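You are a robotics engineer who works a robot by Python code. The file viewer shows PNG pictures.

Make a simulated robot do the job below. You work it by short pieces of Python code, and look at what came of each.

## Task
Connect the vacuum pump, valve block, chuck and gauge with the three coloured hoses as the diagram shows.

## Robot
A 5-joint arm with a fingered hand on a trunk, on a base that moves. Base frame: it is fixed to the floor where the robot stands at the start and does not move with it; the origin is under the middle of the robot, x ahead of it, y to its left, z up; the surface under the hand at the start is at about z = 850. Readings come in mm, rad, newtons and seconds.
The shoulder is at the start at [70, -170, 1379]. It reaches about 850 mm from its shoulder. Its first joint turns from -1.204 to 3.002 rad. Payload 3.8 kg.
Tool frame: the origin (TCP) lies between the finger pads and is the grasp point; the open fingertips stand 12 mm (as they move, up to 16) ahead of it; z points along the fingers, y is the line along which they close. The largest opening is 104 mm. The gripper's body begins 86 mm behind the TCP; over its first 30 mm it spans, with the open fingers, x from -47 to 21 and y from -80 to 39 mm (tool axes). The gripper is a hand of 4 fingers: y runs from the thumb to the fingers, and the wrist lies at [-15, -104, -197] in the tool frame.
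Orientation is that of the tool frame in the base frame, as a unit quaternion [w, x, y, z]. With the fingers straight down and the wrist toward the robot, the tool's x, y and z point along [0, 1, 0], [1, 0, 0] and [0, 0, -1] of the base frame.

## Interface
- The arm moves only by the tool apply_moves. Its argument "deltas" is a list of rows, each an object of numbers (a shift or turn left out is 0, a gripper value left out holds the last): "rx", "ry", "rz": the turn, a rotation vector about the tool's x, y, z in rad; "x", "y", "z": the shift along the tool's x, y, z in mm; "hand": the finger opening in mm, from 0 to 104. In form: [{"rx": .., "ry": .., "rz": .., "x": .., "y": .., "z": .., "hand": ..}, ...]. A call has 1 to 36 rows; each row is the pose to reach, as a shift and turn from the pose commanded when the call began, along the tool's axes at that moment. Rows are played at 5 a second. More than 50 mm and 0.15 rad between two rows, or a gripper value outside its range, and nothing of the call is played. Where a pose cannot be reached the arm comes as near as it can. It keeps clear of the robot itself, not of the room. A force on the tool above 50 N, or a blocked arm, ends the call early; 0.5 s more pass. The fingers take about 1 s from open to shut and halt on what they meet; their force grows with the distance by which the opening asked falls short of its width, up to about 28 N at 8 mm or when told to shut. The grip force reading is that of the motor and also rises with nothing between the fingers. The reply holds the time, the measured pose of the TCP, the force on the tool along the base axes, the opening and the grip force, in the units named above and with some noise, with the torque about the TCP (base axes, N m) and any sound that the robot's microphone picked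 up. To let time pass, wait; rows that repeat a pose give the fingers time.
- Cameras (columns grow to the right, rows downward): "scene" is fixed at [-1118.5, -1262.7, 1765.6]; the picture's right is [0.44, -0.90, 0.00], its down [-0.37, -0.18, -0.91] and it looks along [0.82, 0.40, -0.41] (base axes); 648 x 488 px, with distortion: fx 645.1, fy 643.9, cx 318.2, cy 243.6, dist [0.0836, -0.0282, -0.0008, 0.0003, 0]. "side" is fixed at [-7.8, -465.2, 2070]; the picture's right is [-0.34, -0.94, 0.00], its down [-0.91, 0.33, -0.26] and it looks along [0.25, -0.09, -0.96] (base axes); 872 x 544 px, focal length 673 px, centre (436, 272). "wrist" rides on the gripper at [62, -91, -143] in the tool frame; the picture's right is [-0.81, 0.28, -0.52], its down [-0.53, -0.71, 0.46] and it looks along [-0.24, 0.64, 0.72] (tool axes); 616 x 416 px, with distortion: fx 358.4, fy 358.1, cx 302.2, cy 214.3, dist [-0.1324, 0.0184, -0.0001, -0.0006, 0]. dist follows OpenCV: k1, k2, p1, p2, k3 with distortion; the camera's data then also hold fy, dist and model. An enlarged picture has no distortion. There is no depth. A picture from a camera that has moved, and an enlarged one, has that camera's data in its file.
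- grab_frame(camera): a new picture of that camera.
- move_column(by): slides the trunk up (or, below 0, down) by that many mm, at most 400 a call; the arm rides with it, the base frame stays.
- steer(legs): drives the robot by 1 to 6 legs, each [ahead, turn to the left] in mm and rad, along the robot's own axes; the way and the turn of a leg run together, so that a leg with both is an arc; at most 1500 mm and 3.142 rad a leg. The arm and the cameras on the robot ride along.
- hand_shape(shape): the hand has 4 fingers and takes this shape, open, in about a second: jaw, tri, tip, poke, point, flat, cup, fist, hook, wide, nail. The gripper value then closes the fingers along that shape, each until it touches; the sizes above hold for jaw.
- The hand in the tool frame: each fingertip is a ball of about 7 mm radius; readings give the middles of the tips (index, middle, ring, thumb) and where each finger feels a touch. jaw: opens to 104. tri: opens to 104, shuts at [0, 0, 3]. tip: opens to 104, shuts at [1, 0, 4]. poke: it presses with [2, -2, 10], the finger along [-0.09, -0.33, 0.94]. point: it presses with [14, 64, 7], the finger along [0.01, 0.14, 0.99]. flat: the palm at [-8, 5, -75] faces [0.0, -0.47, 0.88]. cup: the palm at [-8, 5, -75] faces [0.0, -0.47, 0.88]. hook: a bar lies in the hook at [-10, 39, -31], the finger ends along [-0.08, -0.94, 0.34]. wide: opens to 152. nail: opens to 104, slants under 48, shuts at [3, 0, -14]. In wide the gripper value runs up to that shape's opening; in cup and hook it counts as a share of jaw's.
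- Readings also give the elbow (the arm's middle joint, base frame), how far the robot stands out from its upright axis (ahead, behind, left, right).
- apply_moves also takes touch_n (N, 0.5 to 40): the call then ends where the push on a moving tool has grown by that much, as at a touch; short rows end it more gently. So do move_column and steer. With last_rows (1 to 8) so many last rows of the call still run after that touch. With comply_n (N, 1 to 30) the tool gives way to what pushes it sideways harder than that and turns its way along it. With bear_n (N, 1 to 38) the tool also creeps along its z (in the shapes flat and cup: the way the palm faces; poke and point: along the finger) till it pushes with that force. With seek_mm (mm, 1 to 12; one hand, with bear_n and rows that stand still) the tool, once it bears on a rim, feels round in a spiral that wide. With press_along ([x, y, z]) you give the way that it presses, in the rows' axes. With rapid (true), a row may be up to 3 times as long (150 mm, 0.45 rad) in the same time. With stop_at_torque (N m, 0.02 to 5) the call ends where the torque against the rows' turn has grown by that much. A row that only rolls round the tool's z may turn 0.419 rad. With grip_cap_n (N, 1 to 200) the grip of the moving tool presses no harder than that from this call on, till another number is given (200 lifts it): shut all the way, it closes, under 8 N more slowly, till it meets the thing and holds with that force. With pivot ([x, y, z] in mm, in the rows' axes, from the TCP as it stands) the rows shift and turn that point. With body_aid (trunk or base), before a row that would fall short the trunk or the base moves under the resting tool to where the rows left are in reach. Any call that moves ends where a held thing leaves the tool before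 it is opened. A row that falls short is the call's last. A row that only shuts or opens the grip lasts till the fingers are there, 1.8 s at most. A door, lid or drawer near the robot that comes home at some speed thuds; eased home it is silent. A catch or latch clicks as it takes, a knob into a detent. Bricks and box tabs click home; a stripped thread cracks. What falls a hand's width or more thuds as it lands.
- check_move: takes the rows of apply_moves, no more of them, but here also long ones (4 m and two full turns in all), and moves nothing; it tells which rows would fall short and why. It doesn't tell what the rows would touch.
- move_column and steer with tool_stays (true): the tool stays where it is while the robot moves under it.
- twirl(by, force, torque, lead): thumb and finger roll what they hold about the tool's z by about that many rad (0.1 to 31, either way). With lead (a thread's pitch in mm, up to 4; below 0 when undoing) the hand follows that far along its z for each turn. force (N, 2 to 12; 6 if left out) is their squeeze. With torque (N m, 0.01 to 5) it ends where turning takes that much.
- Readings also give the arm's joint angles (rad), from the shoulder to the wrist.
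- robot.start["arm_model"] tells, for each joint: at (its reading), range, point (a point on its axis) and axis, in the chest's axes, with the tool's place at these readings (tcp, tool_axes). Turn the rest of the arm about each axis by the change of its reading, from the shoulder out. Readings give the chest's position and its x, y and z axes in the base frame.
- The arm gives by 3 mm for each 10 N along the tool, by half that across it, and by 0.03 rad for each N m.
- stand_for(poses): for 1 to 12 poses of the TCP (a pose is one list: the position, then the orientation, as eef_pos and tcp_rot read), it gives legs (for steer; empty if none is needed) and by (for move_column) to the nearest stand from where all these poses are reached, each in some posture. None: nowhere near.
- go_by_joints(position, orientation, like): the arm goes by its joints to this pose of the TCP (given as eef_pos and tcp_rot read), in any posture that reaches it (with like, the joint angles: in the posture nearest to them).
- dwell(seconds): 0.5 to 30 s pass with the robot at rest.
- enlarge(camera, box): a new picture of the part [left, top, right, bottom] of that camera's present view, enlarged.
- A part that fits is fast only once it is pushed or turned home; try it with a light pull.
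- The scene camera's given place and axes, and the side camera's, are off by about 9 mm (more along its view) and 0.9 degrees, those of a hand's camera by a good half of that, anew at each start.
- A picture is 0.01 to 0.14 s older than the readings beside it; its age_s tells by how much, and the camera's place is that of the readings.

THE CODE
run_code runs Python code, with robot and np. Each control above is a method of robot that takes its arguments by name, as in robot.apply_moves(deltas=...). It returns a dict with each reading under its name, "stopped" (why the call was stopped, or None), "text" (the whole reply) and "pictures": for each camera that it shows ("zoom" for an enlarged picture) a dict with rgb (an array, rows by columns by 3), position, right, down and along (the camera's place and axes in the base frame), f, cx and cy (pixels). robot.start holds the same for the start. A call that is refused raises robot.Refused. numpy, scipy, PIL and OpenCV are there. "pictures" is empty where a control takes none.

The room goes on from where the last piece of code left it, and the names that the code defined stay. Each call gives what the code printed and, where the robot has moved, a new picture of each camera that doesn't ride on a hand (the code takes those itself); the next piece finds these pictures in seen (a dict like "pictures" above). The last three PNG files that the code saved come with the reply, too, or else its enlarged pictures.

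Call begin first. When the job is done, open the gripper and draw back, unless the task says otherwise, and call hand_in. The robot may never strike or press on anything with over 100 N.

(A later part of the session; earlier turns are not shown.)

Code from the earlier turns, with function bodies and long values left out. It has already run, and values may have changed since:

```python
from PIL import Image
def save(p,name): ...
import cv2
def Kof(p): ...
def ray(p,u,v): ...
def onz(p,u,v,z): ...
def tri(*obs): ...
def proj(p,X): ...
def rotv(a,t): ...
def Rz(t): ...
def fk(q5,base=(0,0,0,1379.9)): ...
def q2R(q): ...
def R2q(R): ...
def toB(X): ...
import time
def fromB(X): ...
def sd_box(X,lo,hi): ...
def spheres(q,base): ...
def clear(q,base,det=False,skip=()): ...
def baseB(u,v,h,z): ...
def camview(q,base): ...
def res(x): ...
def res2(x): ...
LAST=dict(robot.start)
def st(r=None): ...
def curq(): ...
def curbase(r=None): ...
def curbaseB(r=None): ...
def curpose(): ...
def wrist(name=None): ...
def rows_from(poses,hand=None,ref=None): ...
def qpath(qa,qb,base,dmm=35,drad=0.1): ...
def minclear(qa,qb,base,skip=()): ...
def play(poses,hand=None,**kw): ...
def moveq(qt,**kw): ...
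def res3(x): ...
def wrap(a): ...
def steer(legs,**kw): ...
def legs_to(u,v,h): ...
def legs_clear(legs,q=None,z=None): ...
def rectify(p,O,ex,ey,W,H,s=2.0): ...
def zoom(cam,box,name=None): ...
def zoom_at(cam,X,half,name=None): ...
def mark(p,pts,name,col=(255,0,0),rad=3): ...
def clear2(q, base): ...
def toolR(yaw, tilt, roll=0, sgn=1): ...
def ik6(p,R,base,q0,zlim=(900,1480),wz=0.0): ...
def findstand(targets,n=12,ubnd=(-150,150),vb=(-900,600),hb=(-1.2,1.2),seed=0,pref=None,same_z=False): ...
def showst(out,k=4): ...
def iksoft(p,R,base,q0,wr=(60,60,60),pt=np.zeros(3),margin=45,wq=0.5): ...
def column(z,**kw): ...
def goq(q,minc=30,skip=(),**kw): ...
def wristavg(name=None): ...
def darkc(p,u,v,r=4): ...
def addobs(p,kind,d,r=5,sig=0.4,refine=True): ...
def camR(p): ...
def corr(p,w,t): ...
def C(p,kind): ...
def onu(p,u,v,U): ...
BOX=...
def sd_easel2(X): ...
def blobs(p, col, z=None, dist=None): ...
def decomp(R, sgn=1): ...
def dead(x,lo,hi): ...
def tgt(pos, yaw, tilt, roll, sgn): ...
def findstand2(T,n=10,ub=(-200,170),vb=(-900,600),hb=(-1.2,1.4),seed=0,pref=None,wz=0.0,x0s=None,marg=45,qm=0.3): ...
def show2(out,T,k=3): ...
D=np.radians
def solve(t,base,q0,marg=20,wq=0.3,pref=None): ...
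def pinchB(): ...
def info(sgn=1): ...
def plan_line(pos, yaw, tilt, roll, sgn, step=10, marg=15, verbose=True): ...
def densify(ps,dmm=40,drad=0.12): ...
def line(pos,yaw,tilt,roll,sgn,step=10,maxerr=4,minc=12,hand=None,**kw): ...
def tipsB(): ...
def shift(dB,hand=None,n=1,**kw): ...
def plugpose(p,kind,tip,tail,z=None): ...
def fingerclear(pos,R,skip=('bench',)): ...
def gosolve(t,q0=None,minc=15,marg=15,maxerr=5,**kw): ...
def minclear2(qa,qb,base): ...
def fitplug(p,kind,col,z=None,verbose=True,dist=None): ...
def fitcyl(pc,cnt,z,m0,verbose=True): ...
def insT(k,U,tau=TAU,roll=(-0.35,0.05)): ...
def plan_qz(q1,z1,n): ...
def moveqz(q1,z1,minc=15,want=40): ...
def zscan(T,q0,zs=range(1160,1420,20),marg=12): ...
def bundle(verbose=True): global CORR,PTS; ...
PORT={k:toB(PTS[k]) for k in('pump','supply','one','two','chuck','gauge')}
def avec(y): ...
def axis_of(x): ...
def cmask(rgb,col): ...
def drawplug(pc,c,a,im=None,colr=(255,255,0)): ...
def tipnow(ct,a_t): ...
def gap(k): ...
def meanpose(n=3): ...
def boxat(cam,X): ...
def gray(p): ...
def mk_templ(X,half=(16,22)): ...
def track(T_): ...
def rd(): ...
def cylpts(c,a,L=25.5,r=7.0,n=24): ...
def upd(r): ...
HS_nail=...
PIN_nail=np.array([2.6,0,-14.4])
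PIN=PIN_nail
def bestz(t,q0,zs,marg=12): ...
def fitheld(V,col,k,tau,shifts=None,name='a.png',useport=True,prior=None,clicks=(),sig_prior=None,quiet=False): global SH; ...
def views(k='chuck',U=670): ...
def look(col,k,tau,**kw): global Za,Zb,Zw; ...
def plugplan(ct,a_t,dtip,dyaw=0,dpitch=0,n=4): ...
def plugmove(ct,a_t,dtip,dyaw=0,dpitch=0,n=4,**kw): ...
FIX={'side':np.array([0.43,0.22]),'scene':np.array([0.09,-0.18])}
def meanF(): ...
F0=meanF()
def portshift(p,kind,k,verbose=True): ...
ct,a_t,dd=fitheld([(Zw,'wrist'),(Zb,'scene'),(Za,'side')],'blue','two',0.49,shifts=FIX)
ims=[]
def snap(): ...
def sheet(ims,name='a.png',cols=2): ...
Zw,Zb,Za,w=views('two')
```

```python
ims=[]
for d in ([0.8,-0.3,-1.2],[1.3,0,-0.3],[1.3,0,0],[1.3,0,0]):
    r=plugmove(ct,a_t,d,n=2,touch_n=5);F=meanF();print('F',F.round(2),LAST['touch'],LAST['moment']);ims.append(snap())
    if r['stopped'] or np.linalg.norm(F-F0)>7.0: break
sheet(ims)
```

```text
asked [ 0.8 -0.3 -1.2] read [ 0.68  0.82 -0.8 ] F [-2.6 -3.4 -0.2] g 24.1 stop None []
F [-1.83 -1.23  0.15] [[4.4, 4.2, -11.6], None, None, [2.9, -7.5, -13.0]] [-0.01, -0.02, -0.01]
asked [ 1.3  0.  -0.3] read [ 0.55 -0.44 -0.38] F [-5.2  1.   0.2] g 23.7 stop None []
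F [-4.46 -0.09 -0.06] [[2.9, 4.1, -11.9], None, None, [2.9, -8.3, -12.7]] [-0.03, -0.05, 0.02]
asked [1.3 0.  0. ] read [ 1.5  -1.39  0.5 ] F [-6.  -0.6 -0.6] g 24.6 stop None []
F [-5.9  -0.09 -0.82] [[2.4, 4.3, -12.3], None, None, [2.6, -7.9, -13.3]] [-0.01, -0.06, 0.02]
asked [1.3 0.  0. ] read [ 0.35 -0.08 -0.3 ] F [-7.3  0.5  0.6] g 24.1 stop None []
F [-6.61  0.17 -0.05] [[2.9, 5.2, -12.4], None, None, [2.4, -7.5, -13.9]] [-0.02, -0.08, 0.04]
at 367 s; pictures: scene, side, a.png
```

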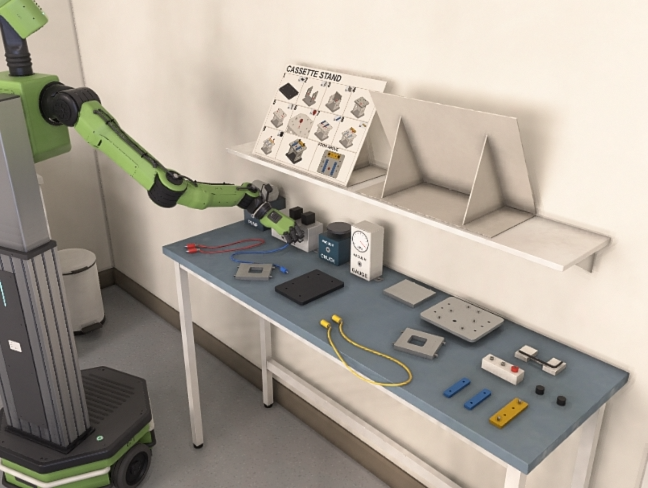

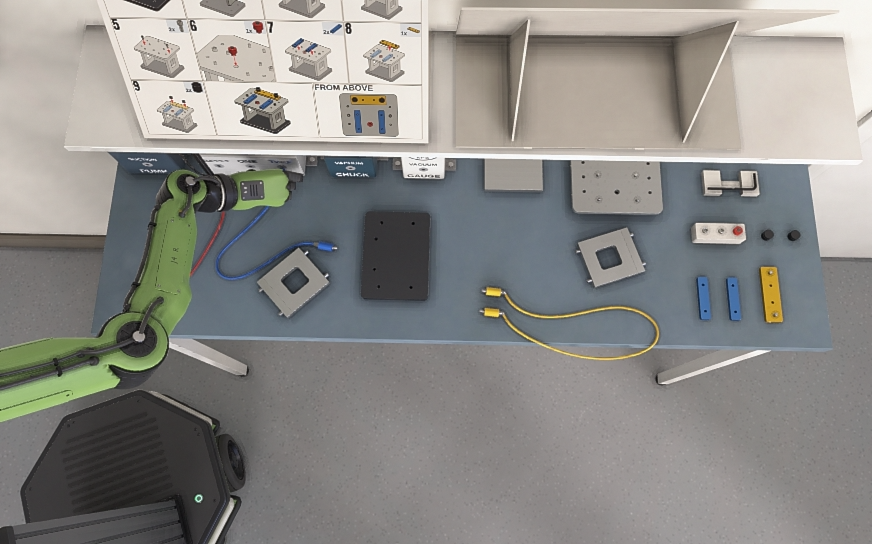

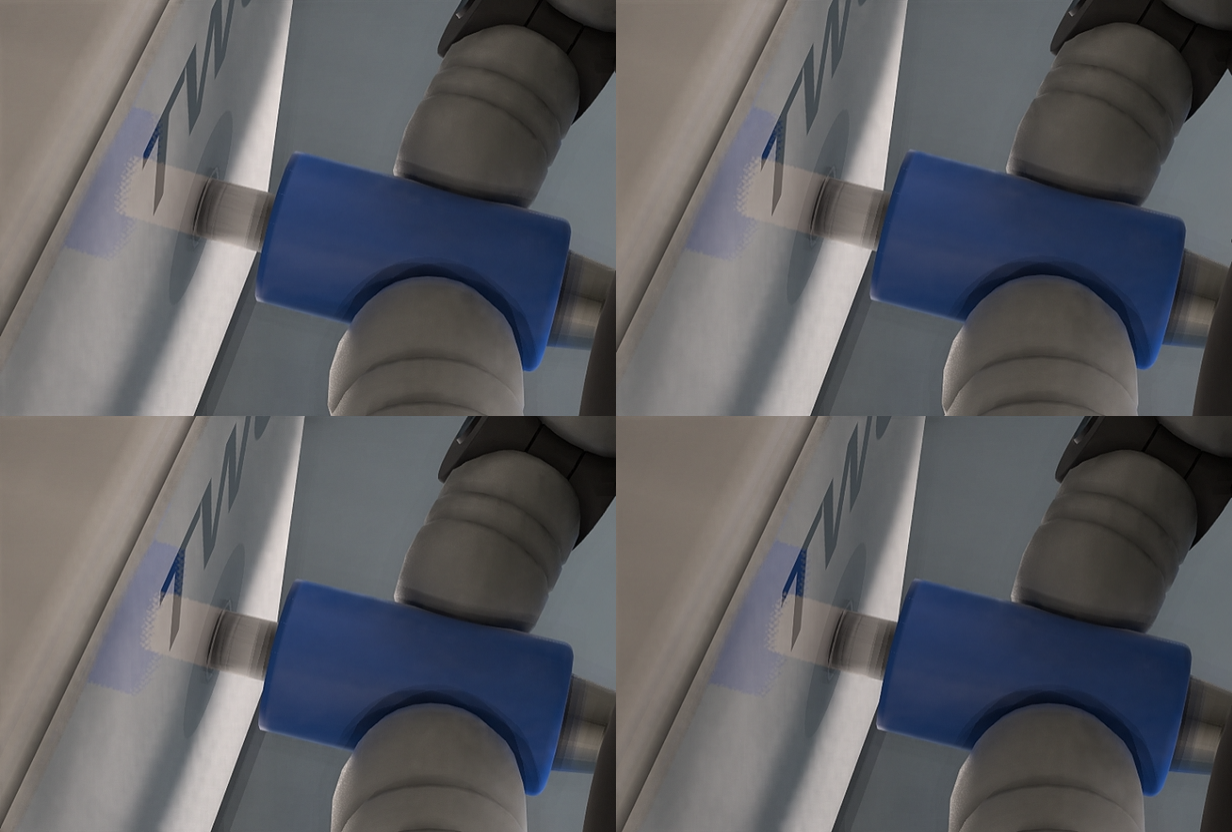

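```python
ims=[]
for d in ([1.3,0,0],)*4:
    r=plugmove(ct,a_t,d,n=2,touch_n=6);F=meanF();print('F',F.round(2),LAST['touch'],LAST['moment']);ims.append(snap())
    if r['stopped'] or np.linalg.norm(F-F0)>14.0: break
sheet(ims);print(r['text'])
```

```text
asked [1.3 0.  0. ] read [ 1.03  2.33 -1.2 ] F [-8.4 -1.3  0.6] g 24.1 stop None []
F [-7.38 -0.64  0.11] [[1.9, 5.6, -12.7], None, None, [3.2, -8.2, -13.2]] [-0.03, -0.1, 0.06]
asked [1.3 0.  0. ] read [ 0.53  0.04 -0.34] F [-9.   1.2 -0.6] g 23.3 stop None []
F [-9.96  0.74 -0.36] [[4.7, 5.2, -12.4], None, None, [4.2, -7.8, -12.6]] [-0.05, -0.09, 0.1]
asked [1.3 0.  0. ] read [-0.43 -1.67  0.8 ] F [-10.7   0.9  -0.5] g 24.1 stop None []
F [-10.7   -0.29  -0.09] [[3.4, 4.9, -11.9], None, None, [3.6, -8.5, -13.0]] [-0.05, -0.12, 0.02]
asked [1.3 0.  0. ] read [3.88 0.47 2.  ] F [-8.2  0.4  0. ] g 23.3 stop None ['heard: snap']
F [-8.9  -0.77  0.2 ] [[4.2, 5.3, -12.3], None, None, [4.3, -8.3, -12.9]] [-0.01, -0.06, 0.01]
time_s: 371.7
eef_pos: [575.5, -365.9, 883.9]
tcp_rot: [0.106, 0.954, -0.177, 0.218]
ft_force: [-7.5, 3.3, 0.0]
moment: [-0.01, -0.1, 0.0]
gripper_width: 6.8
grip_force: 23.3
shape: nail
fingertips: [[4.5, 9.3, -13.9], [-8.2, -1.6, -59.5], [-24.8, -4.7, -65.7], [2.6, -13.3, -14.8]]
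touch: [[4.1, 5.0, -11.6], -, -, [3.8, -8.0, -13.4]]
joint angles: [0.005, 0.89, 0.0, 1.152, 0.0, -1.087, 2.133]
elbow: [282.6, -100.8, 1122.1]
joints allow a turn about the tool's z of: [0.0, 0.0]
trunk travel left (down, up): [-789.0, 151.0]
robot x, y, heading: [181.5, 332.5, 0.003]
stands out: [444.0, 272.0, 309.0, 742.0]
chest position: [176.3, 332.1, 1338.0]
chest axes: [[1.0, 0.0035, 0.0014], [-0.0035, 1.0, -0.0001], [-0.0014, 0.0001, 1.0]]
heard: snap
at 372 s; pictures: scene, side, a.png
```

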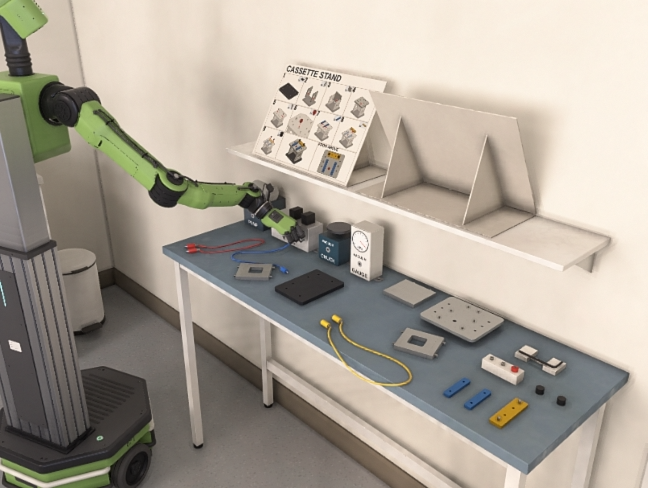

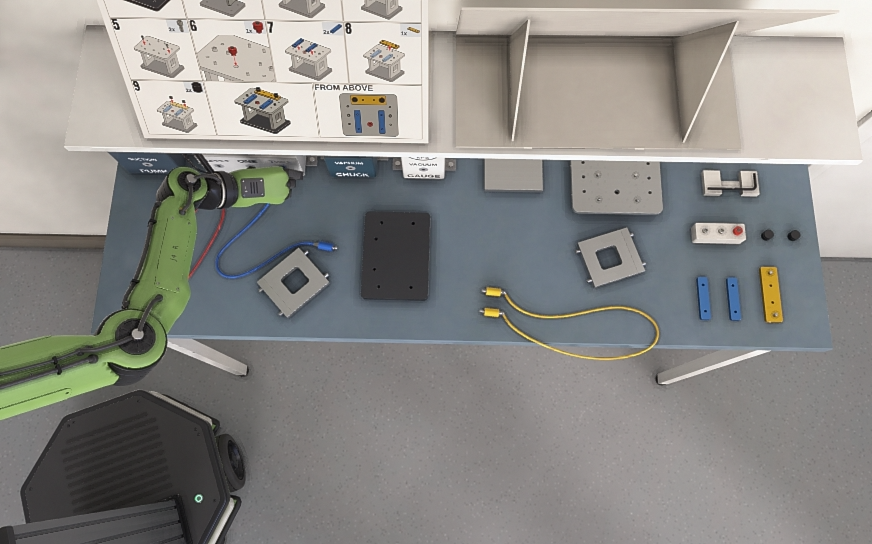

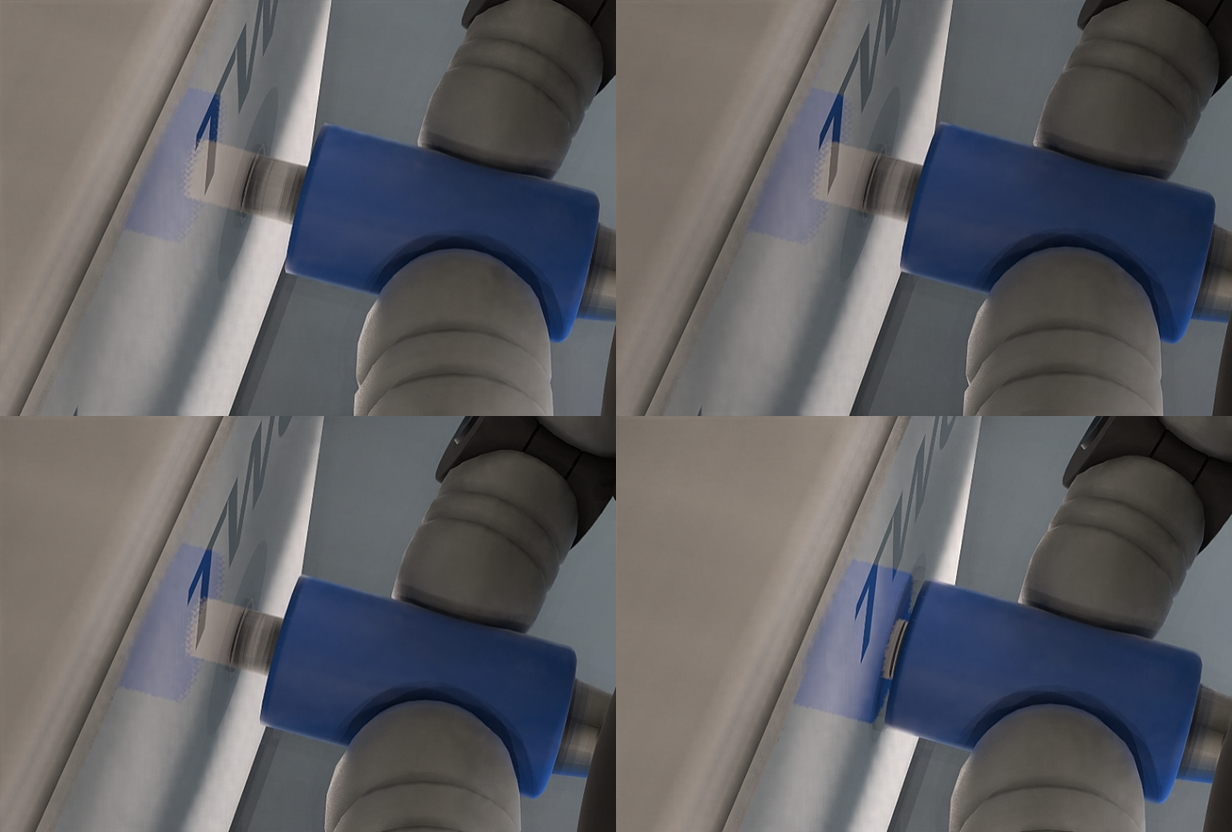

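```python
def pulltest(ct,a_t,target=3.0):
    for i in range(10):
        F=meanF();print('F',F.round(2))
        if F[0]>target: break
        plugmove(ct,a_t,[-1.8 if F[0]<-3 else -1.0,0,0],n=2)
    s=snap()
    if F[0]>1.5: plugmove(ct,a_t,[min(2.0,0.45*F[0]),0,0],n=2);print('F',meanF().round(2))
    return s
s1=pulltest(ct,a_t)
r=upd(robot.apply_moves(deltas=[{'hand':12},{'hand':18},{'hand':25}]));info();s2=snap()
sheet([s1,s2])
```

```text
F [-8.82 -0.17 -0.12]
asked [-1.8  0.   0. ] read [-1.38  0.51 -1.75] F [-4.8 -0.9  0.9] g 23.5 stop None []
F [-3.98 -0.9  -0.17]
asked [-1.8  0.   0. ] read [ 0.01 -0.48  0.45] F [-0.1 -0.5  1. ] g 11.0 stop None []
F [-0.02  0.78  1.  ]
asked [-1.  0.  0.] read [-0.19  0.42 -0.15] F [1.  0.2 1.3] g 11.1 stop None []
F [ 1.14 -0.18  1.17]
asked [-1.  0.  0.] read [-0.66 -0.43 -0.45] F [2.3 0.8 0.2] g 11.4 stop None []
F [ 2.35 -0.1   0.4 ]
asked [-1.  0.  0.] read [0.16 0.46 0.2 ] F [ 4.8  1.  -0.7] g 23.6 stop None []
F [ 4.82  1.28 -0.91]
asked [2. 0. 0.] read [ 0.35 -0.41 -0.09] F [-0.3  2.2 -1.4] g 23.9 stop None []
F [-0.17  1.95 -1.53]
t 382.4 stop None pinch [ 662.5 -131.3  896.9] ytr [-0.025  0.476 -0.132] F [ 0.1 -0.2  0.3] w 24.8 g 0.1 q [-0.01  0.9   1.17 -1.09  2.14] z 1338.0 clr 23
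at 382 s; pictures: scene, side, a.png
```

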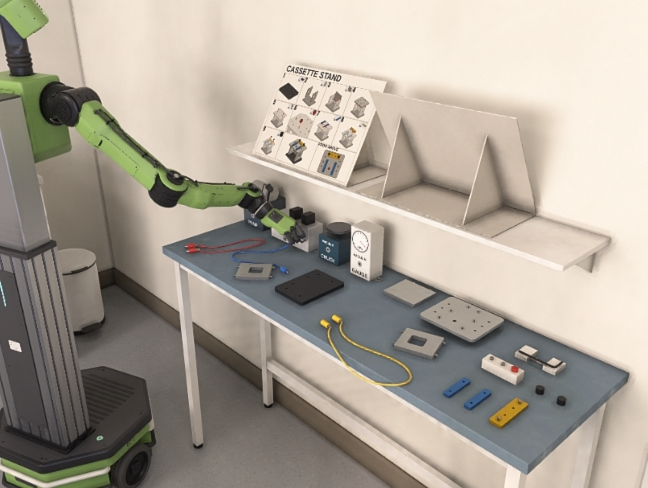

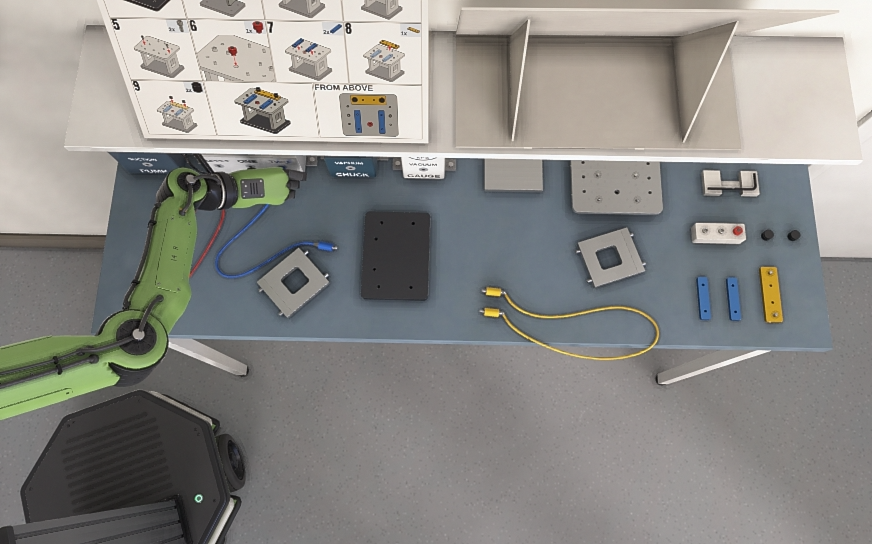

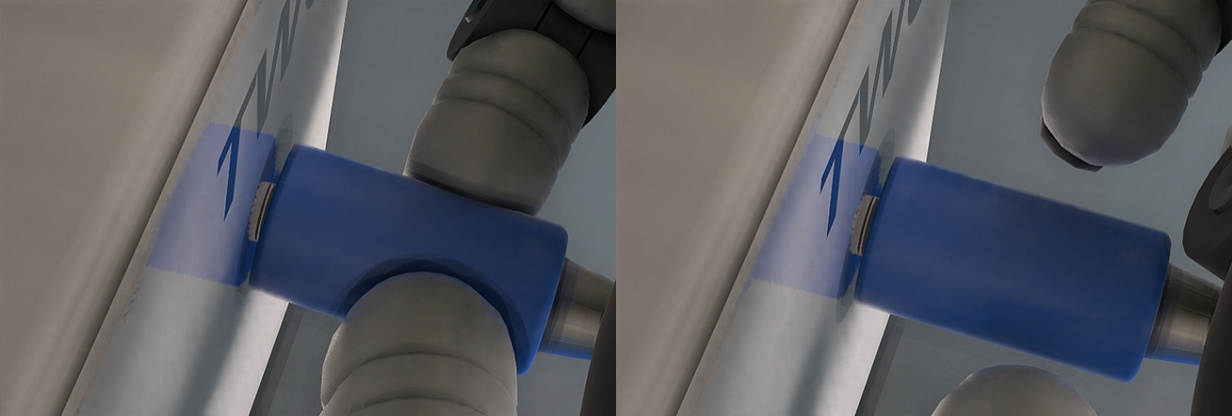

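```python
print(clear(curq(),curbase(),True))
line([648,-130,915],0,(0.45,0.6),(-0.3,0),1,step=6,touch_n=4)
line([590,-110,940],(D(-10),D(10)),(0.35,0.6),(-0.4,0),1,step=12)
Za=zoom_at('side',fromB([590,-170,860]),100,'c.png');BL=fitplug(Za,'side','blue');w=wrist('a.png');Zb=zoom_at('scene',fromB([600,-170,880]),54,'b.png')
```

```text
{'bench': (33, 14), 'wall': (108, 21), 'shelf': (59, 9), 'bracket': (23, 21), 'easel1': (82, 9), 'pump': (94, 21), 'motor': (74, 21), 'valve': (10, 14), 'knobs': (31, 15), 'chuck': (38, 12), 'gauge': (175, 12), 'frame': (89, 19), 'plate': (127, 12), 'easel2': (336, 18)}
plan n 4 err 0.0 clr 20 dq 0.03 end ytr [-0.     0.45  -0.194] q [-0.1   0.95  1.3  -1.18  2.17]
t 383.8 stop None pinch [ 648.2 -130.7  915. ] ytr [ 0.008  0.453 -0.194] F [-0.9  0.7 -0.3] w 24.9 g 0.1 q [-0.11  0.95  1.3  -1.17  2.17] z 1338.0 clr 21
plan n 6 err 0.0 clr 25 dq 0.06 end ytr [-0.03   0.35  -0.315] q [-0.29  1.02  1.59 -1.5   2.25]
t 385.5 stop None pinch [ 591.8 -109.8  940.5] ytr [-0.039  0.346 -0.315] F [0.1 0.3 0.6] w 24.9 g 0.1 q [-0.28  1.01  1.58 -1.51  2.24] z 1338.0 clr 50
plug [ 683.7 -119.3  857.7] yaw 0.9 rms 0.59 grow 1.34 [44, 202]
plug [ 537.8 -214.9  857.7] yaw -100.2 rms 0.34 grow 1.23 [248, 0]
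at 385 s; pictures: scene, side, c.png, a.png, b.png
```

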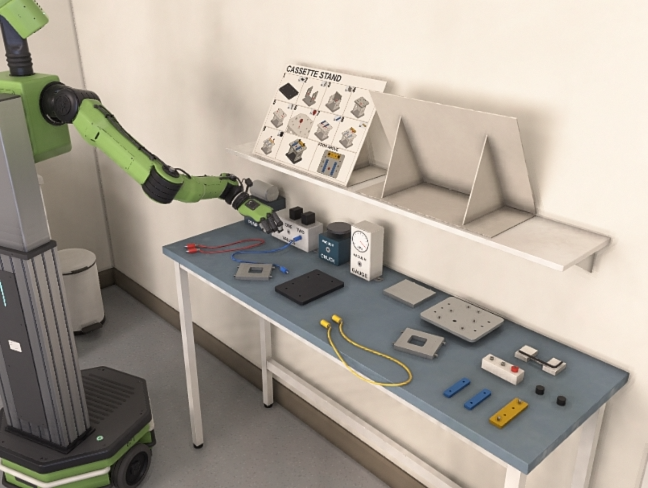

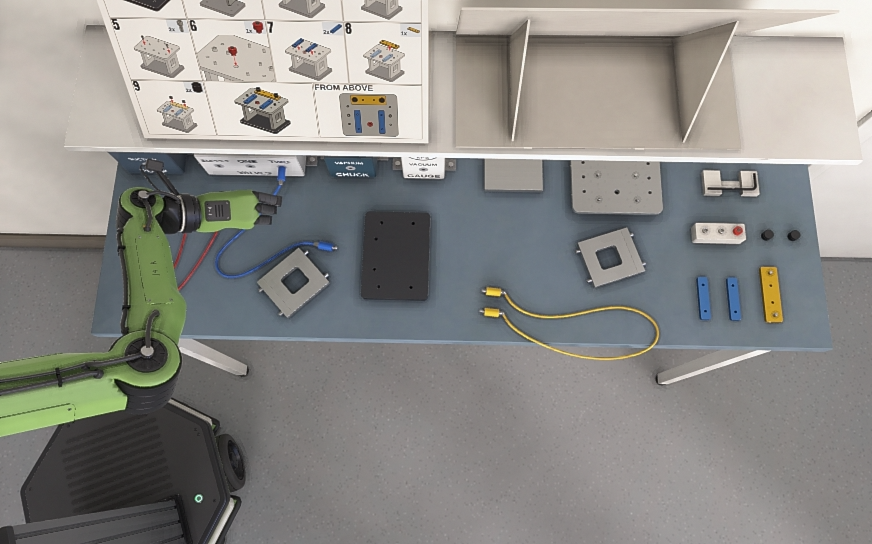

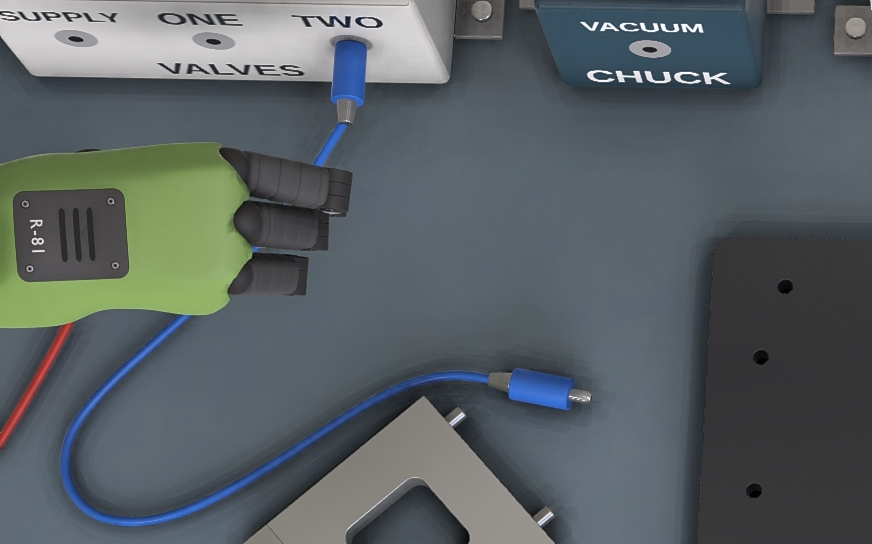

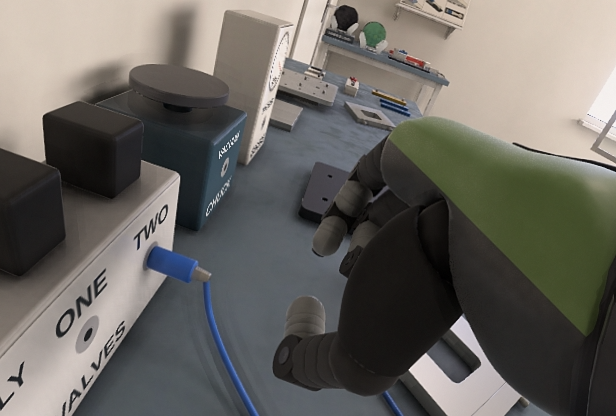

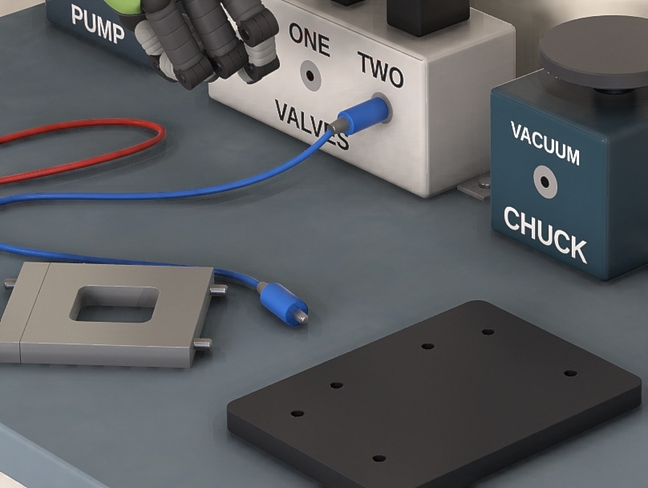

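```python
FRC=np.array([464.,-161.]);FRA=np.arctan2(532-463,-170+95)
def sd_frame(X):
    # rotated box of the grey side frame, pins included
    e1=np.array([69.,-75.]);e1/=np.linalg.norm(e1);e2=np.array([-e1[1],e1[0]]);d=X[:,:2]-FRC
    return sd_box(np.c_[d@e1,d@e2,X[:,2]],[-59,-44,850],[59,44,868])
BOX.pop('frame')
_sde=sd_easel2
def sd_easel2(X): return np.minimum(_sde(X),sd_frame(X))
Tl=[tgt([514,-238,860],(D(-10),D(15)),(0.25,0.45),(-0.05,0.03),1),tgt([575,-228,860],(D(-10),D(15)),(0.25,0.45),(-0.05,0.03),1)]
zscan(Tl,[-0.4,1.0,1.3,-1.0,2.5],range(1300,1440,20),marg=15)
```

```text
1300  | [-1.04  1.38  1.24 -0.43  2.97] e7.2 c19 [ 0.27  0.41 -0.06] | [-0.78  1.27  1.18 -0.42  2.75] e12.6 c22 [ 0.29  0.51 -0.09]
1320  | [-0.93  1.28  1.21 -0.43  2.87] e0.0 c25 [ 0.24  0.45 -0.05] | [-0.6   1.14  1.1  -0.42  2.54] e12.8 c18 [ 0.28  0.51 -0.11]
1340  | [-0.78  1.16  1.13 -0.38  2.68] e1.0 c24 [ 0.26  0.45 -0.05] | [-0.47  1.05  1.   -0.4   2.39] e13.8 c17 [ 0.27  0.51 -0.12]
1360  | [-0.65  1.07  1.04 -0.35  2.53] e1.7 c24 [ 0.26  0.46 -0.06] | [-0.36  0.98  0.9  -0.37  2.28] e13.6 c18 [ 0.26  0.49 -0.12]
1380  | [-0.54  1.    0.94 -0.31  2.41] e2.1 c24 [ 0.26  0.46 -0.06] | [-0.04  0.86  0.73 -0.75  2.27] e8.9 c18 [-0.18  0.47 -0.09]
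1400  | [-0.43  0.93  0.81 -0.25  2.3 ] e2.0 c24 [ 0.26  0.46 -0.06] | [ 0.05  0.83  0.58 -0.66  2.21] e2.8 c22 [-0.18  0.46 -0.06]
1420  | [-0.3   0.87  0.7  -0.28  2.24] e1.3 c24 [ 0.17  0.45 -0.06] | [ 0.14  0.8   0.36 -0.4   2.06] e0.0 c25 [-0.05  0.45 -0.05]
at 385 s; pictures: none, as the robot has not moved
```

```python
TAU=0.48
def insT(k,U,tau=None,roll=(-0.3,0.0)): return tgt([U,PORT[k][1],895.6],0,tau or TAU,roll,1)
T=[Tl[0],Tl[1],tgt([572,-218,858],D(-55),TAU,0,1),insT('chuck',658)]
t0=time.time()
x0s=[np.r_[u,v,h,np.tile([-0.2,0.85,1.4,-1.3,2.4,1350],4)] for u,v,h in[(60,250,0.3),(130,300,0.1),(0,150,0.55)]]
out=findstand2(T,n=3,pref=np.array([60,250,0.3]),wz=0.002,x0s=x0s,marg=28,ub=(-200,140));show2(out,T);print(time.time()-t0)
```

```text
0.216 [ 82.26  304.578   0.259]
       [  -0.398    0.85     1.292   -0.898    2.303 1403.027] clr 27 10 ytr [-0.01  0.38 -0.05]
       [  -0.137    0.794    1.208   -1.091    2.223 1380.085] clr 27 11 ytr [-0.16  0.4  -0.05]
       [   0.19     0.734    1.1     -1.699    2.653 1321.842] clr 19 10 ytr [-0.96  0.48 -0.  ]
       [  -0.012    0.912    1.19    -1.006    2.053 1323.24 ] clr 39 10 ytr [-0.    0.48 -0.16]
0.221 [131.603 322.561   0.165]
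       [  -0.428    0.858    1.395   -0.974    2.313 1392.838] clr 27 10 ytr [-0.09  0.37 -0.05]
       [  -0.2      0.804    1.341   -1.124    2.209 1370.515] clr 27 11 ytr [-0.17  0.39 -0.05]
       [   0.11     0.73     1.272   -1.749    2.635 1314.408] clr 19 10 ytr [-0.96  0.48 -0.  ]
       [  -0.059    0.896    1.283   -0.994    2.034 1329.659] clr 39 10 ytr [-0.    0.48 -0.14]
0.222 [ 25.623 248.179   0.381]
       [  -0.382    0.835    1.31    -0.998    2.375 1401.664] clr 27 10 ytr [ 0.    0.39 -0.05]
       [  -0.102    0.787    1.187   -1.176    2.291 1376.603] clr 27 11 ytr [-0.16  0.4  -0.05]
       [   0.261    0.729    0.996   -1.728    2.705 1320.615] clr 19 10 ytr [-0.96  0.48 -0.  ]
       [   0.024    0.911    1.146   -1.079    2.103 1321.596] clr 39 10 ytr [-0.    0.48 -0.15]
25.915882110595703
at 385 s; pictures: none, as the robot has not moved
```

```python
def park(u,v,h,Ls=(0,60,120,180,250,320),minc=35,go=True):
    b=curbaseB();best=None
    for L in Ls:
      for t0_ in ((0,) if L==0 else (0,-0.3,0.3,-0.6,0.6)):
        h0=b[2]+t0_;m=b[:2]-L*np.array([np.cos(h0),np.sin(h0)]);d=np.array([u,v])-m
        for sg in (1,-1):
            a=np.arctan2(sg*d[1],sg*d[0]);lg=[[0,t0_],[-L,0],[0,wrap(a-h0)],[sg*np.linalg.norm(d),0],[0,wrap(h-a)]]
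            cost=abs(t0_)+abs(lg[2][1])+abs(lg[4][1])+L/400
            if best is not None and cost>=best[0]: continue
            c=legs_clear(lg)[0]
            if c>=minc: best=(cost,lg,c)
    if best is None: raise Exception('no park plan')
    lg=[l for l in best[1] if abs(l[0])>1 or abs(l[1])>0.004];print('park',np.round(lg,2).tolist(),'clr %.0f'%best[2])
    if not go: return
    first=[l for l in best[1][:2] if abs(l[0])>1 or abs(l[1])>0.004]
    if first and steer(first)['stopped']: raise Exception('stopped')
    b=curbaseB();d=np.array([u,v])-b[:2];sg=np.sign(best[1][3][0]);a=np.arctan2(sg*d[1],sg*d[0])
    if steer([[0,wrap(a-b[2])],[sg*np.linalg.norm(d),0]])['stopped']: raise Exception('stopped')
    if abs(wrap(h-curbaseB()[2]))>0.005 and steer([[0,wrap(h-curbaseB()[2])]])['stopped']: raise Exception('stopped')
    print('at',curbaseB())
SB=out[0][1].copy()
moveqz([-0.55,0.95,1.95,-1.5,2.4],1420);info()
park(*SB[:3]);info()
zscan(Tl,SB[3:8],range(1360,1440,20),marg=15)
```

```text
moveqz steps 4 clr 47
t 390.4 stop None pinch [511.4  -1.6 979.8] ytr [ 0.132  0.349 -0.124] F [-0.2  0.2 -0.1] w 24.9 g 0.0 q [-0.56  0.96  1.97 -1.51  2.41] z 1415.8 clr 61
park [[-250.0, 0.0], [0.0, -0.3], [268.04, 0.0], [0.0, 0.18]] clr 60
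at [  83.325  306.091    0.253 1417.3  ]
t 396.8 stop None pinch [ 499.8 -123.8  979.3] ytr [ 0.013  0.351 -0.12 ] F [-0.3 -0.2  0.1] w 24.9 g 0.0 q [-0.56  0.96  1.97 -1.51  2.41] z 1417.3 clr 60
1360  | [-0.61  1.02  1.46 -0.81  2.49] e0.0 c25 [ 0.11  0.45 -0.05] | [-0.19  0.83  1.3  -1.12  2.31] e1.0 c24 [-0.18  0.45 -0.05]
1380  | [-0.45  0.9   1.39 -0.97  2.45] e0.0 c24 [-0.08  0.45 -0.05] | [-0.27  0.85  1.25 -0.83  2.2 ] e0.0 c25 [ 0.07  0.45 -0.05]
1400  | [-0.4   0.86  1.3  -0.9   2.31] e0.0 c27 [-0.01  0.39 -0.05] | [-0.22  0.81  1.15 -0.76  2.15] e0.0 c26 [ 0.08  0.45 -0.02]
1420  | [-0.34  0.81  1.21 -0.86  2.3 ] e0.0 c26 [-0.06  0.4  -0.01] | [-0.14  0.76  1.05 -0.76  2.16] e0.0 c27 [-0.01  0.45  0.02]
at 397 s; pictures: scene, side
```

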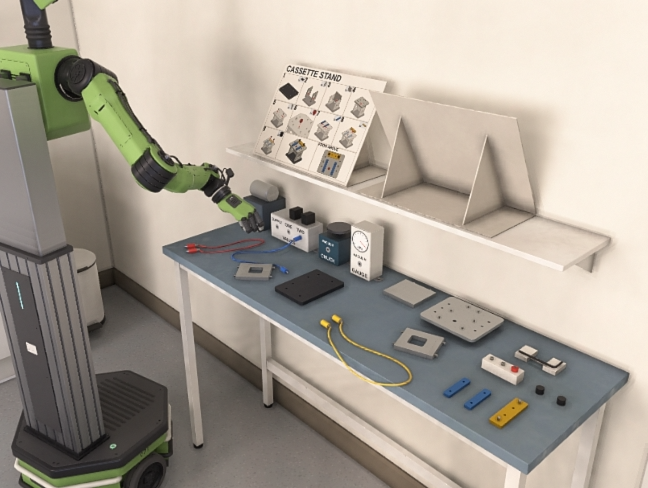

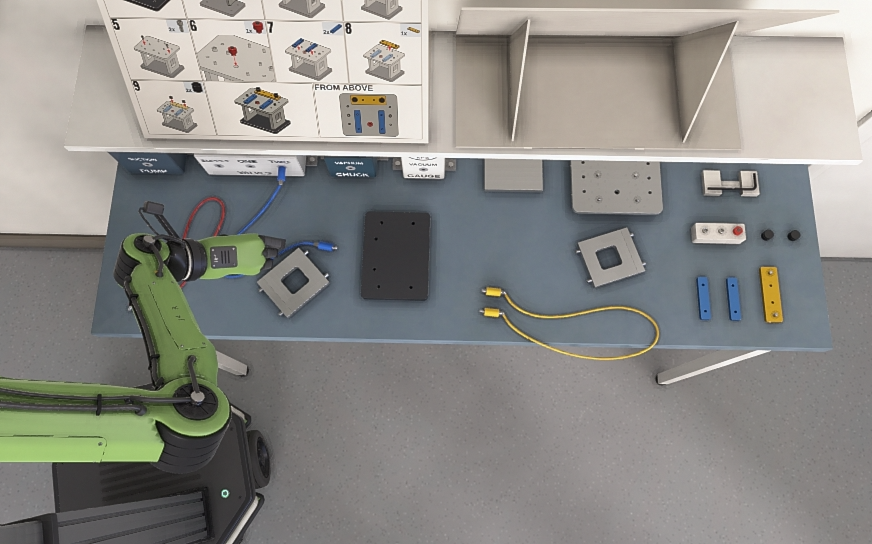

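```python
r=upd(robot.hand_shape(shape='poke'));print(r['gripper_width'],r['fingertips'])
ft=np.array(r['fingertips']);PIN=ft[0].copy()
HS=np.array([[*ft[0],7.5],[4,12,-18,9],[6,28,-42,11],[*ft[3],9],[*(ft[3]+[0,-15,-10]),12],[3,-40,-60,18],[-18,22,-48,21],[-18,0,-46,20],[-12,15,-90,32],[-12,-40,-100,36],[-15,-70,-150,42],[62,-91,-143,23],[30,-95,-150,20]],float)
column(1400)
gosolve(tgt([517,-232,905],(D(-10),D(15)),(0.1,0.45),(-0.3,0.1),1),q0=[-0.4,0.86,1.3,-0.9,2.31])
line([517,-232,868],(D(-10),D(15)),(0.1,0.45),(-0.2,0.1),1,step=8,touch_n=3)
w=wrist('a.png');Zb=zoom_at('scene',fromB([540,-200,880]),54,'b.png')
```

```text
0.0 [[2.5, -0.9, 2.7], [-9.2, -3.8, -44.2], [-24.9, -6.8, -49.9], [13.3, 1.8, -35.7]]
gosolve q [-0.54  1.    1.57 -1.15  2.3 ] err 0.0 clr 67 finger clr 37
t 400.7 stop None pinch [ 517.6 -232.8  903.3] ytr [ 0.081  0.283 -0.198] F [0.5 0.5 0. ] w 0.0 g 0.1 q [-0.53  1.    1.56 -1.14  2.3 ] z 1400.6 clr 85
plan n 5 err 0.0 clr 51 dq 0.03 end ytr [-0.     0.337 -0.11 ] q [-0.45  0.9   1.43 -1.05  2.3 ]
t 402.6 stop None pinch [ 517.1 -232.3  870.5] ytr [ 0.007  0.34  -0.113] F [ 0.5 -0.5  0.9] w 0.0 g 0.1 q [-0.46  0.91  1.44 -1.05  2.31] z 1400.6 clr 54
at 403 s; pictures: scene, side, a.png, b.png
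```

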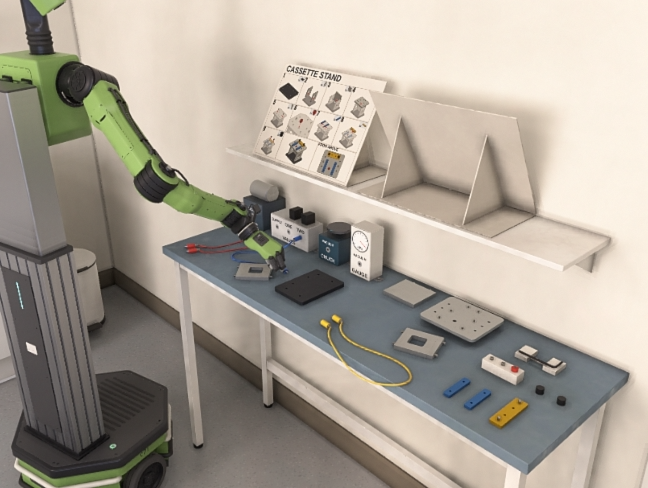

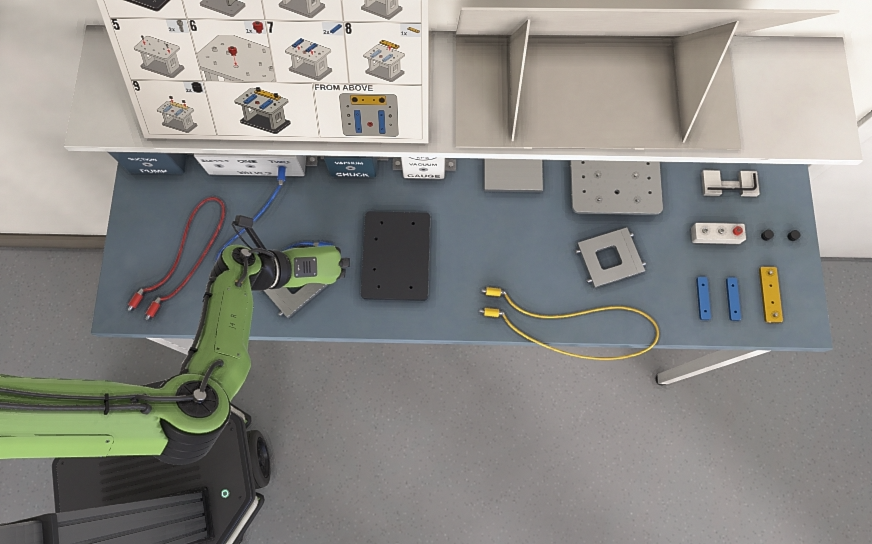

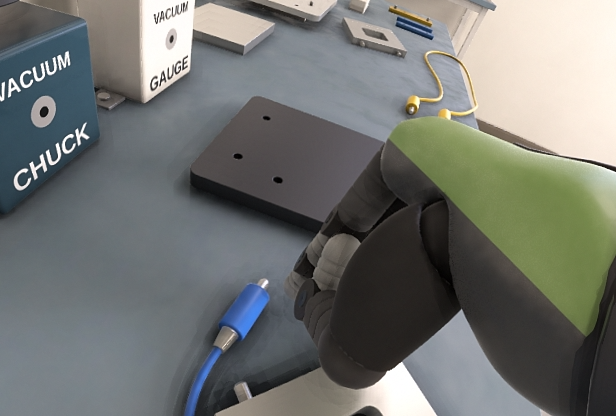

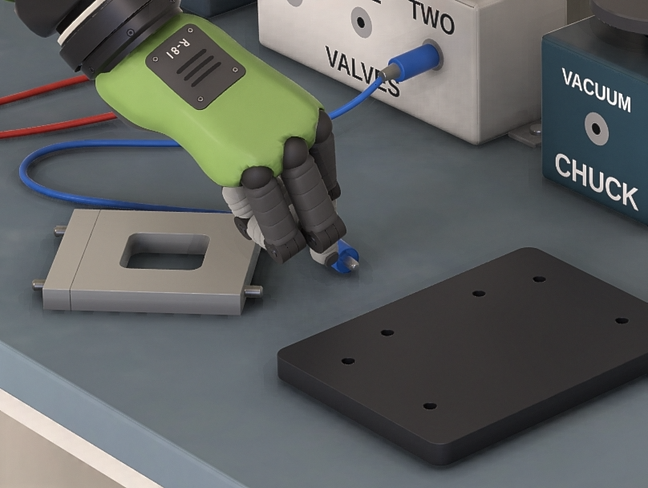

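```python
A_=((D(-10),D(15)),(0.1,0.5),(-0.2,0.1),1)
line([518,-229,861],*A_,step=4,touch_n=3)
for pt in ([540,-231,861],[560,-229,861],[577,-221,861],[588,-211,861]):
    r=line(pt,*A_,step=5,touch_n=4)
    if r['stopped']:break
w0=wrist()
line([580,-222,862],*A_,step=5)
line([575,-228,900],*A_,step=10)
w=wrist();sheet([w0,w]);fitplug(w,'wrist','blue',dist=220);Zb=zoom_at('scene',fromB([560,-200,880]),54,'b.png');fitplug(Zb,'scene','blue')
```

```text
plan n 3 err 0.0 clr 44 dq 0.01 end ytr [-0.012  0.354 -0.087] q [-0.43  0.88  1.41 -1.02  2.31]
t 403.7 stop None pinch [ 517.8 -228.1  861.1] ytr [-0.012  0.353 -0.086] F [ 0.6 -0.2 -0.3] w 0.0 g 0.0 q [-0.44  0.88  1.41 -1.03  2.31] z 1400.6 clr 44
plan n 5 err 0.0 clr 43 dq 0.02 end ytr [-0.041  0.409 -0.059] q [-0.36  0.86  1.35 -0.98  2.32]
t 405.8 stop None pinch [ 541.2 -231.3  862.6] ytr [-0.042  0.41  -0.061] F [-1.  -0.2  0.2] w 0.0 g 0.1 q [-0.36  0.86  1.35 -0.98  2.32] z 1400.6 clr 44
plan n 4 err 0.0 clr 42 dq 0.02 end ytr [-0.064  0.456 -0.028] q [-0.3   0.84  1.29 -0.95  2.32]
t 407.0 stop None pinch [ 559.1 -229.4  859.8] ytr [-0.063  0.45  -0.03 ] F [ 0.5 -0.7  0.5] w 0.0 g 0.1 q [-0.3   0.84  1.3  -0.95  2.32] z 1400.6 clr 41
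plan n 4 err 0.0 clr 41 dq 0.01 end ytr [-0.067  0.493  0.003] q [-0.26  0.82  1.27 -0.92  2.32]
t 408.2 stop None pinch [ 577.1 -220.5  861.2] ytr [-0.068  0.496  0.005] F [ 0.7 -0.4  0.5] w 0.0 g 0.1 q [-0.26  0.82  1.28 -0.92  2.33] z 1400.6 clr 42
plan n 3 err 0.0 clr 41 dq 0.01 end ytr [-0.053  0.5    0.016] q [-0.23  0.81  1.26 -0.92  2.29]
t 409.3 stop None pinch [ 587.4 -212.1  860.2] ytr [-0.055  0.499  0.015] F [-0.9  0.1  0.5] w 0.0 g 0.2 q [-0.23  0.81  1.26 -0.92  2.3 ] z 1400.6 clr 40
plan n 3 err 0.0 clr 41 dq 0.01 end ytr [-0.062  0.483 -0.006] q [-0.24  0.82  1.26 -0.92  2.29]
t 410.2 stop None pinch [ 580.1 -220.2  863.9] ytr [-0.063  0.489 -0.004] F [-0.2  0.3  0.2] w 0.0 g 0.1 q [-0.25  0.82  1.27 -0.93  2.3 ] z 1400.6 clr 43
plan n 4 err 0.0 clr 52 dq 0.04 end ytr [ 0.01   0.446 -0.1  ] q [-0.34  0.92  1.41 -1.02  2.3 ]
t 411.5 stop None pinch [ 575.4 -227.3  900.3] ytr [ 0.013  0.445 -0.102] F [ 0.3 -0.1 -0.1] w 0.0 g 0.0 q [-0.34  0.92  1.41 -1.02  2.29] z 1400.6 clr 72
plug [ 589.9 -195.   857.7] yaw -37.7 rms 0.41 grow 0.56 [78, 0]
plug [ 686.3 -134.8  857.7] yaw -178.0 rms 2.98 grow -8.82 [0, 0]
plug [729.  -66.2 857.7] yaw -153.2 rms 2.48 grow -4.15 [0, 0]
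plug [ 589.8 -196.1  857.7] yaw -37.6 rms 0.41 grow 0.58 [0, 164]
at 411 s; pictures: scene, side, a.png, b.png
```

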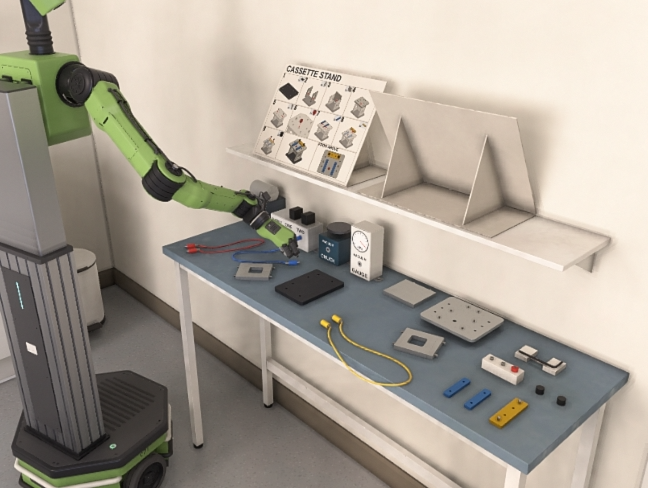

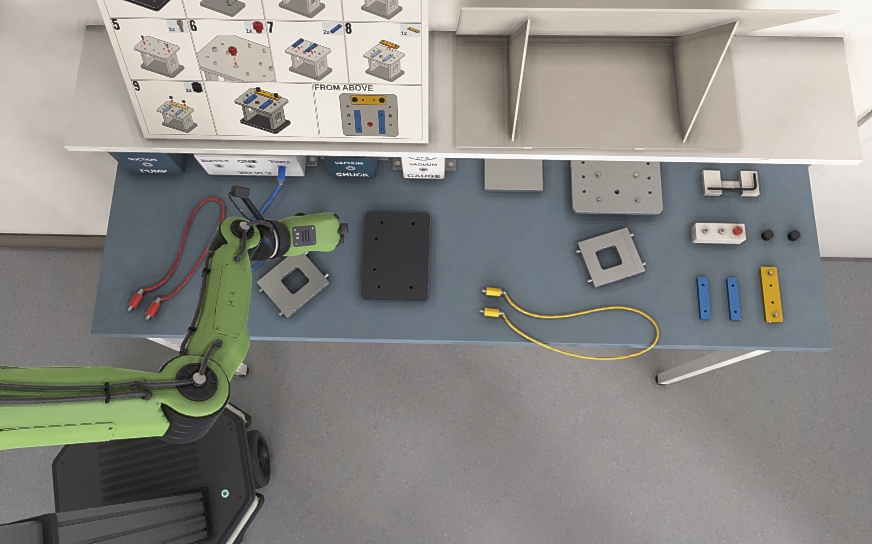

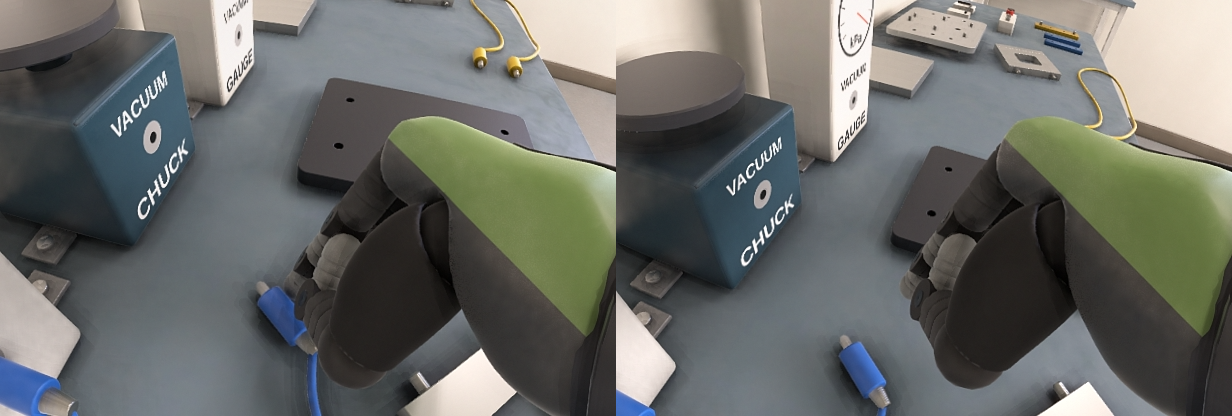

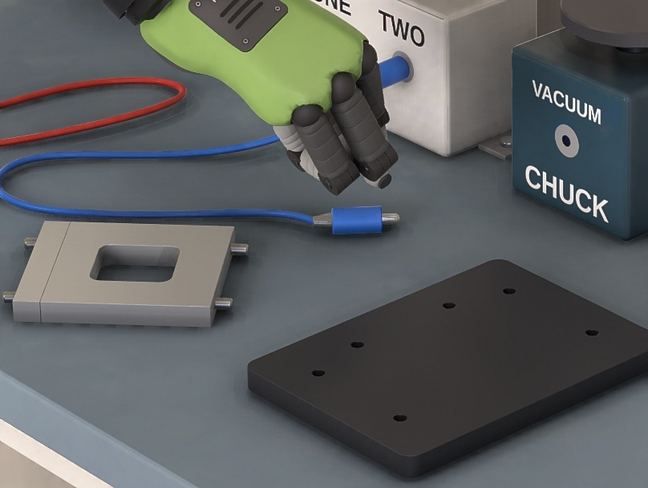

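```python
def addplug(k): BOX['plug_'+k]=([645,PORT[k][1]-7,888],[681,PORT[k][1]+7,903])
addplug('two')
line([570,-215,935],(D(-25),D(0)),(0.3,0.5),(-0.3,0.1),1,step=10)
upd(robot.hand_shape(shape='nail'));r=upd(robot.apply_moves(deltas=[{'hand':26}],grip_cap_n=12));print(r['gripper_width'],r['fingertips'])
HS=HS_nail;PIN=PIN_nail
def hover(c,y,tau,q0,zs,col,up=22,back=1.0,minc=8):
    cp=np.array([c[0],c[1],858.0])-back*avec(y)
    e,zb,qp=bestz(tgt(cp,y,tau,0,1),q0,zs,marg=8);print('bestz',round(e,2),zb,qp,'fingers',clear(qp,baseB(*curbaseB()[:3],zb))[10:].round(0))
    if e>2.5: raise Exception('no exact pose')
    moveqz(qp,zb+up,minc=minc,want=20);info()
    w=wrist('a.png');f_=fitplug(w,'wrist',col,dist=190);return cp,f_
cp,f_=hover([589.9,-195.5],D(-37.7),0.45,[0.05,0.75,1.2,-1.5,2.5],range(1300,1400,4),'blue')
Zb=zoom_at('scene',fromB([580,-190,880]),54,'b.png')
```

```text
plan n 4 err 0.0 clr 45 dq 0.05 end ytr [ 0.     0.433 -0.16 ] q [-0.41  0.99  1.58 -1.19  2.35]
t 412.8 stop None pinch [ 569.1 -215.2  931.9] ytr [-0.001  0.434 -0.157] F [-0.5 -0.7  0.9] w 0.0 g 0.0 q [-0.41  0.99  1.58 -1.18  2.35] z 1400.6 clr 46
25.2 [[2.6, 18.2, -13.7], [-8.9, -4.3, -47.0], [-25.6, -7.5, -55.2], [2.1, -19.9, -15.1]]
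bestz 0.23 1320 [ 0.076  0.744  1.292 -1.613  2.479] fingers [-2.  1. 19. -2. -0. 24.  6. 13. 20. 40. 62. 34. 56.]
moveqz steps 2 clr 20
t 419.0 stop None pinch [ 590.2 -193.   880.5] ytr [-0.66   0.449 -0.003] F [ 0.5  0.2 -0.4] w 25.8 g 0.1 q [ 0.08  0.74  1.29 -1.62  2.48] z 1344.2 clr 45
plug [ 589.8 -196.1  857.7] yaw 142.3 rms 0.51 grow 0.46 [0, 0]
at 419 s; pictures: scene, side, a.png, b.png
```

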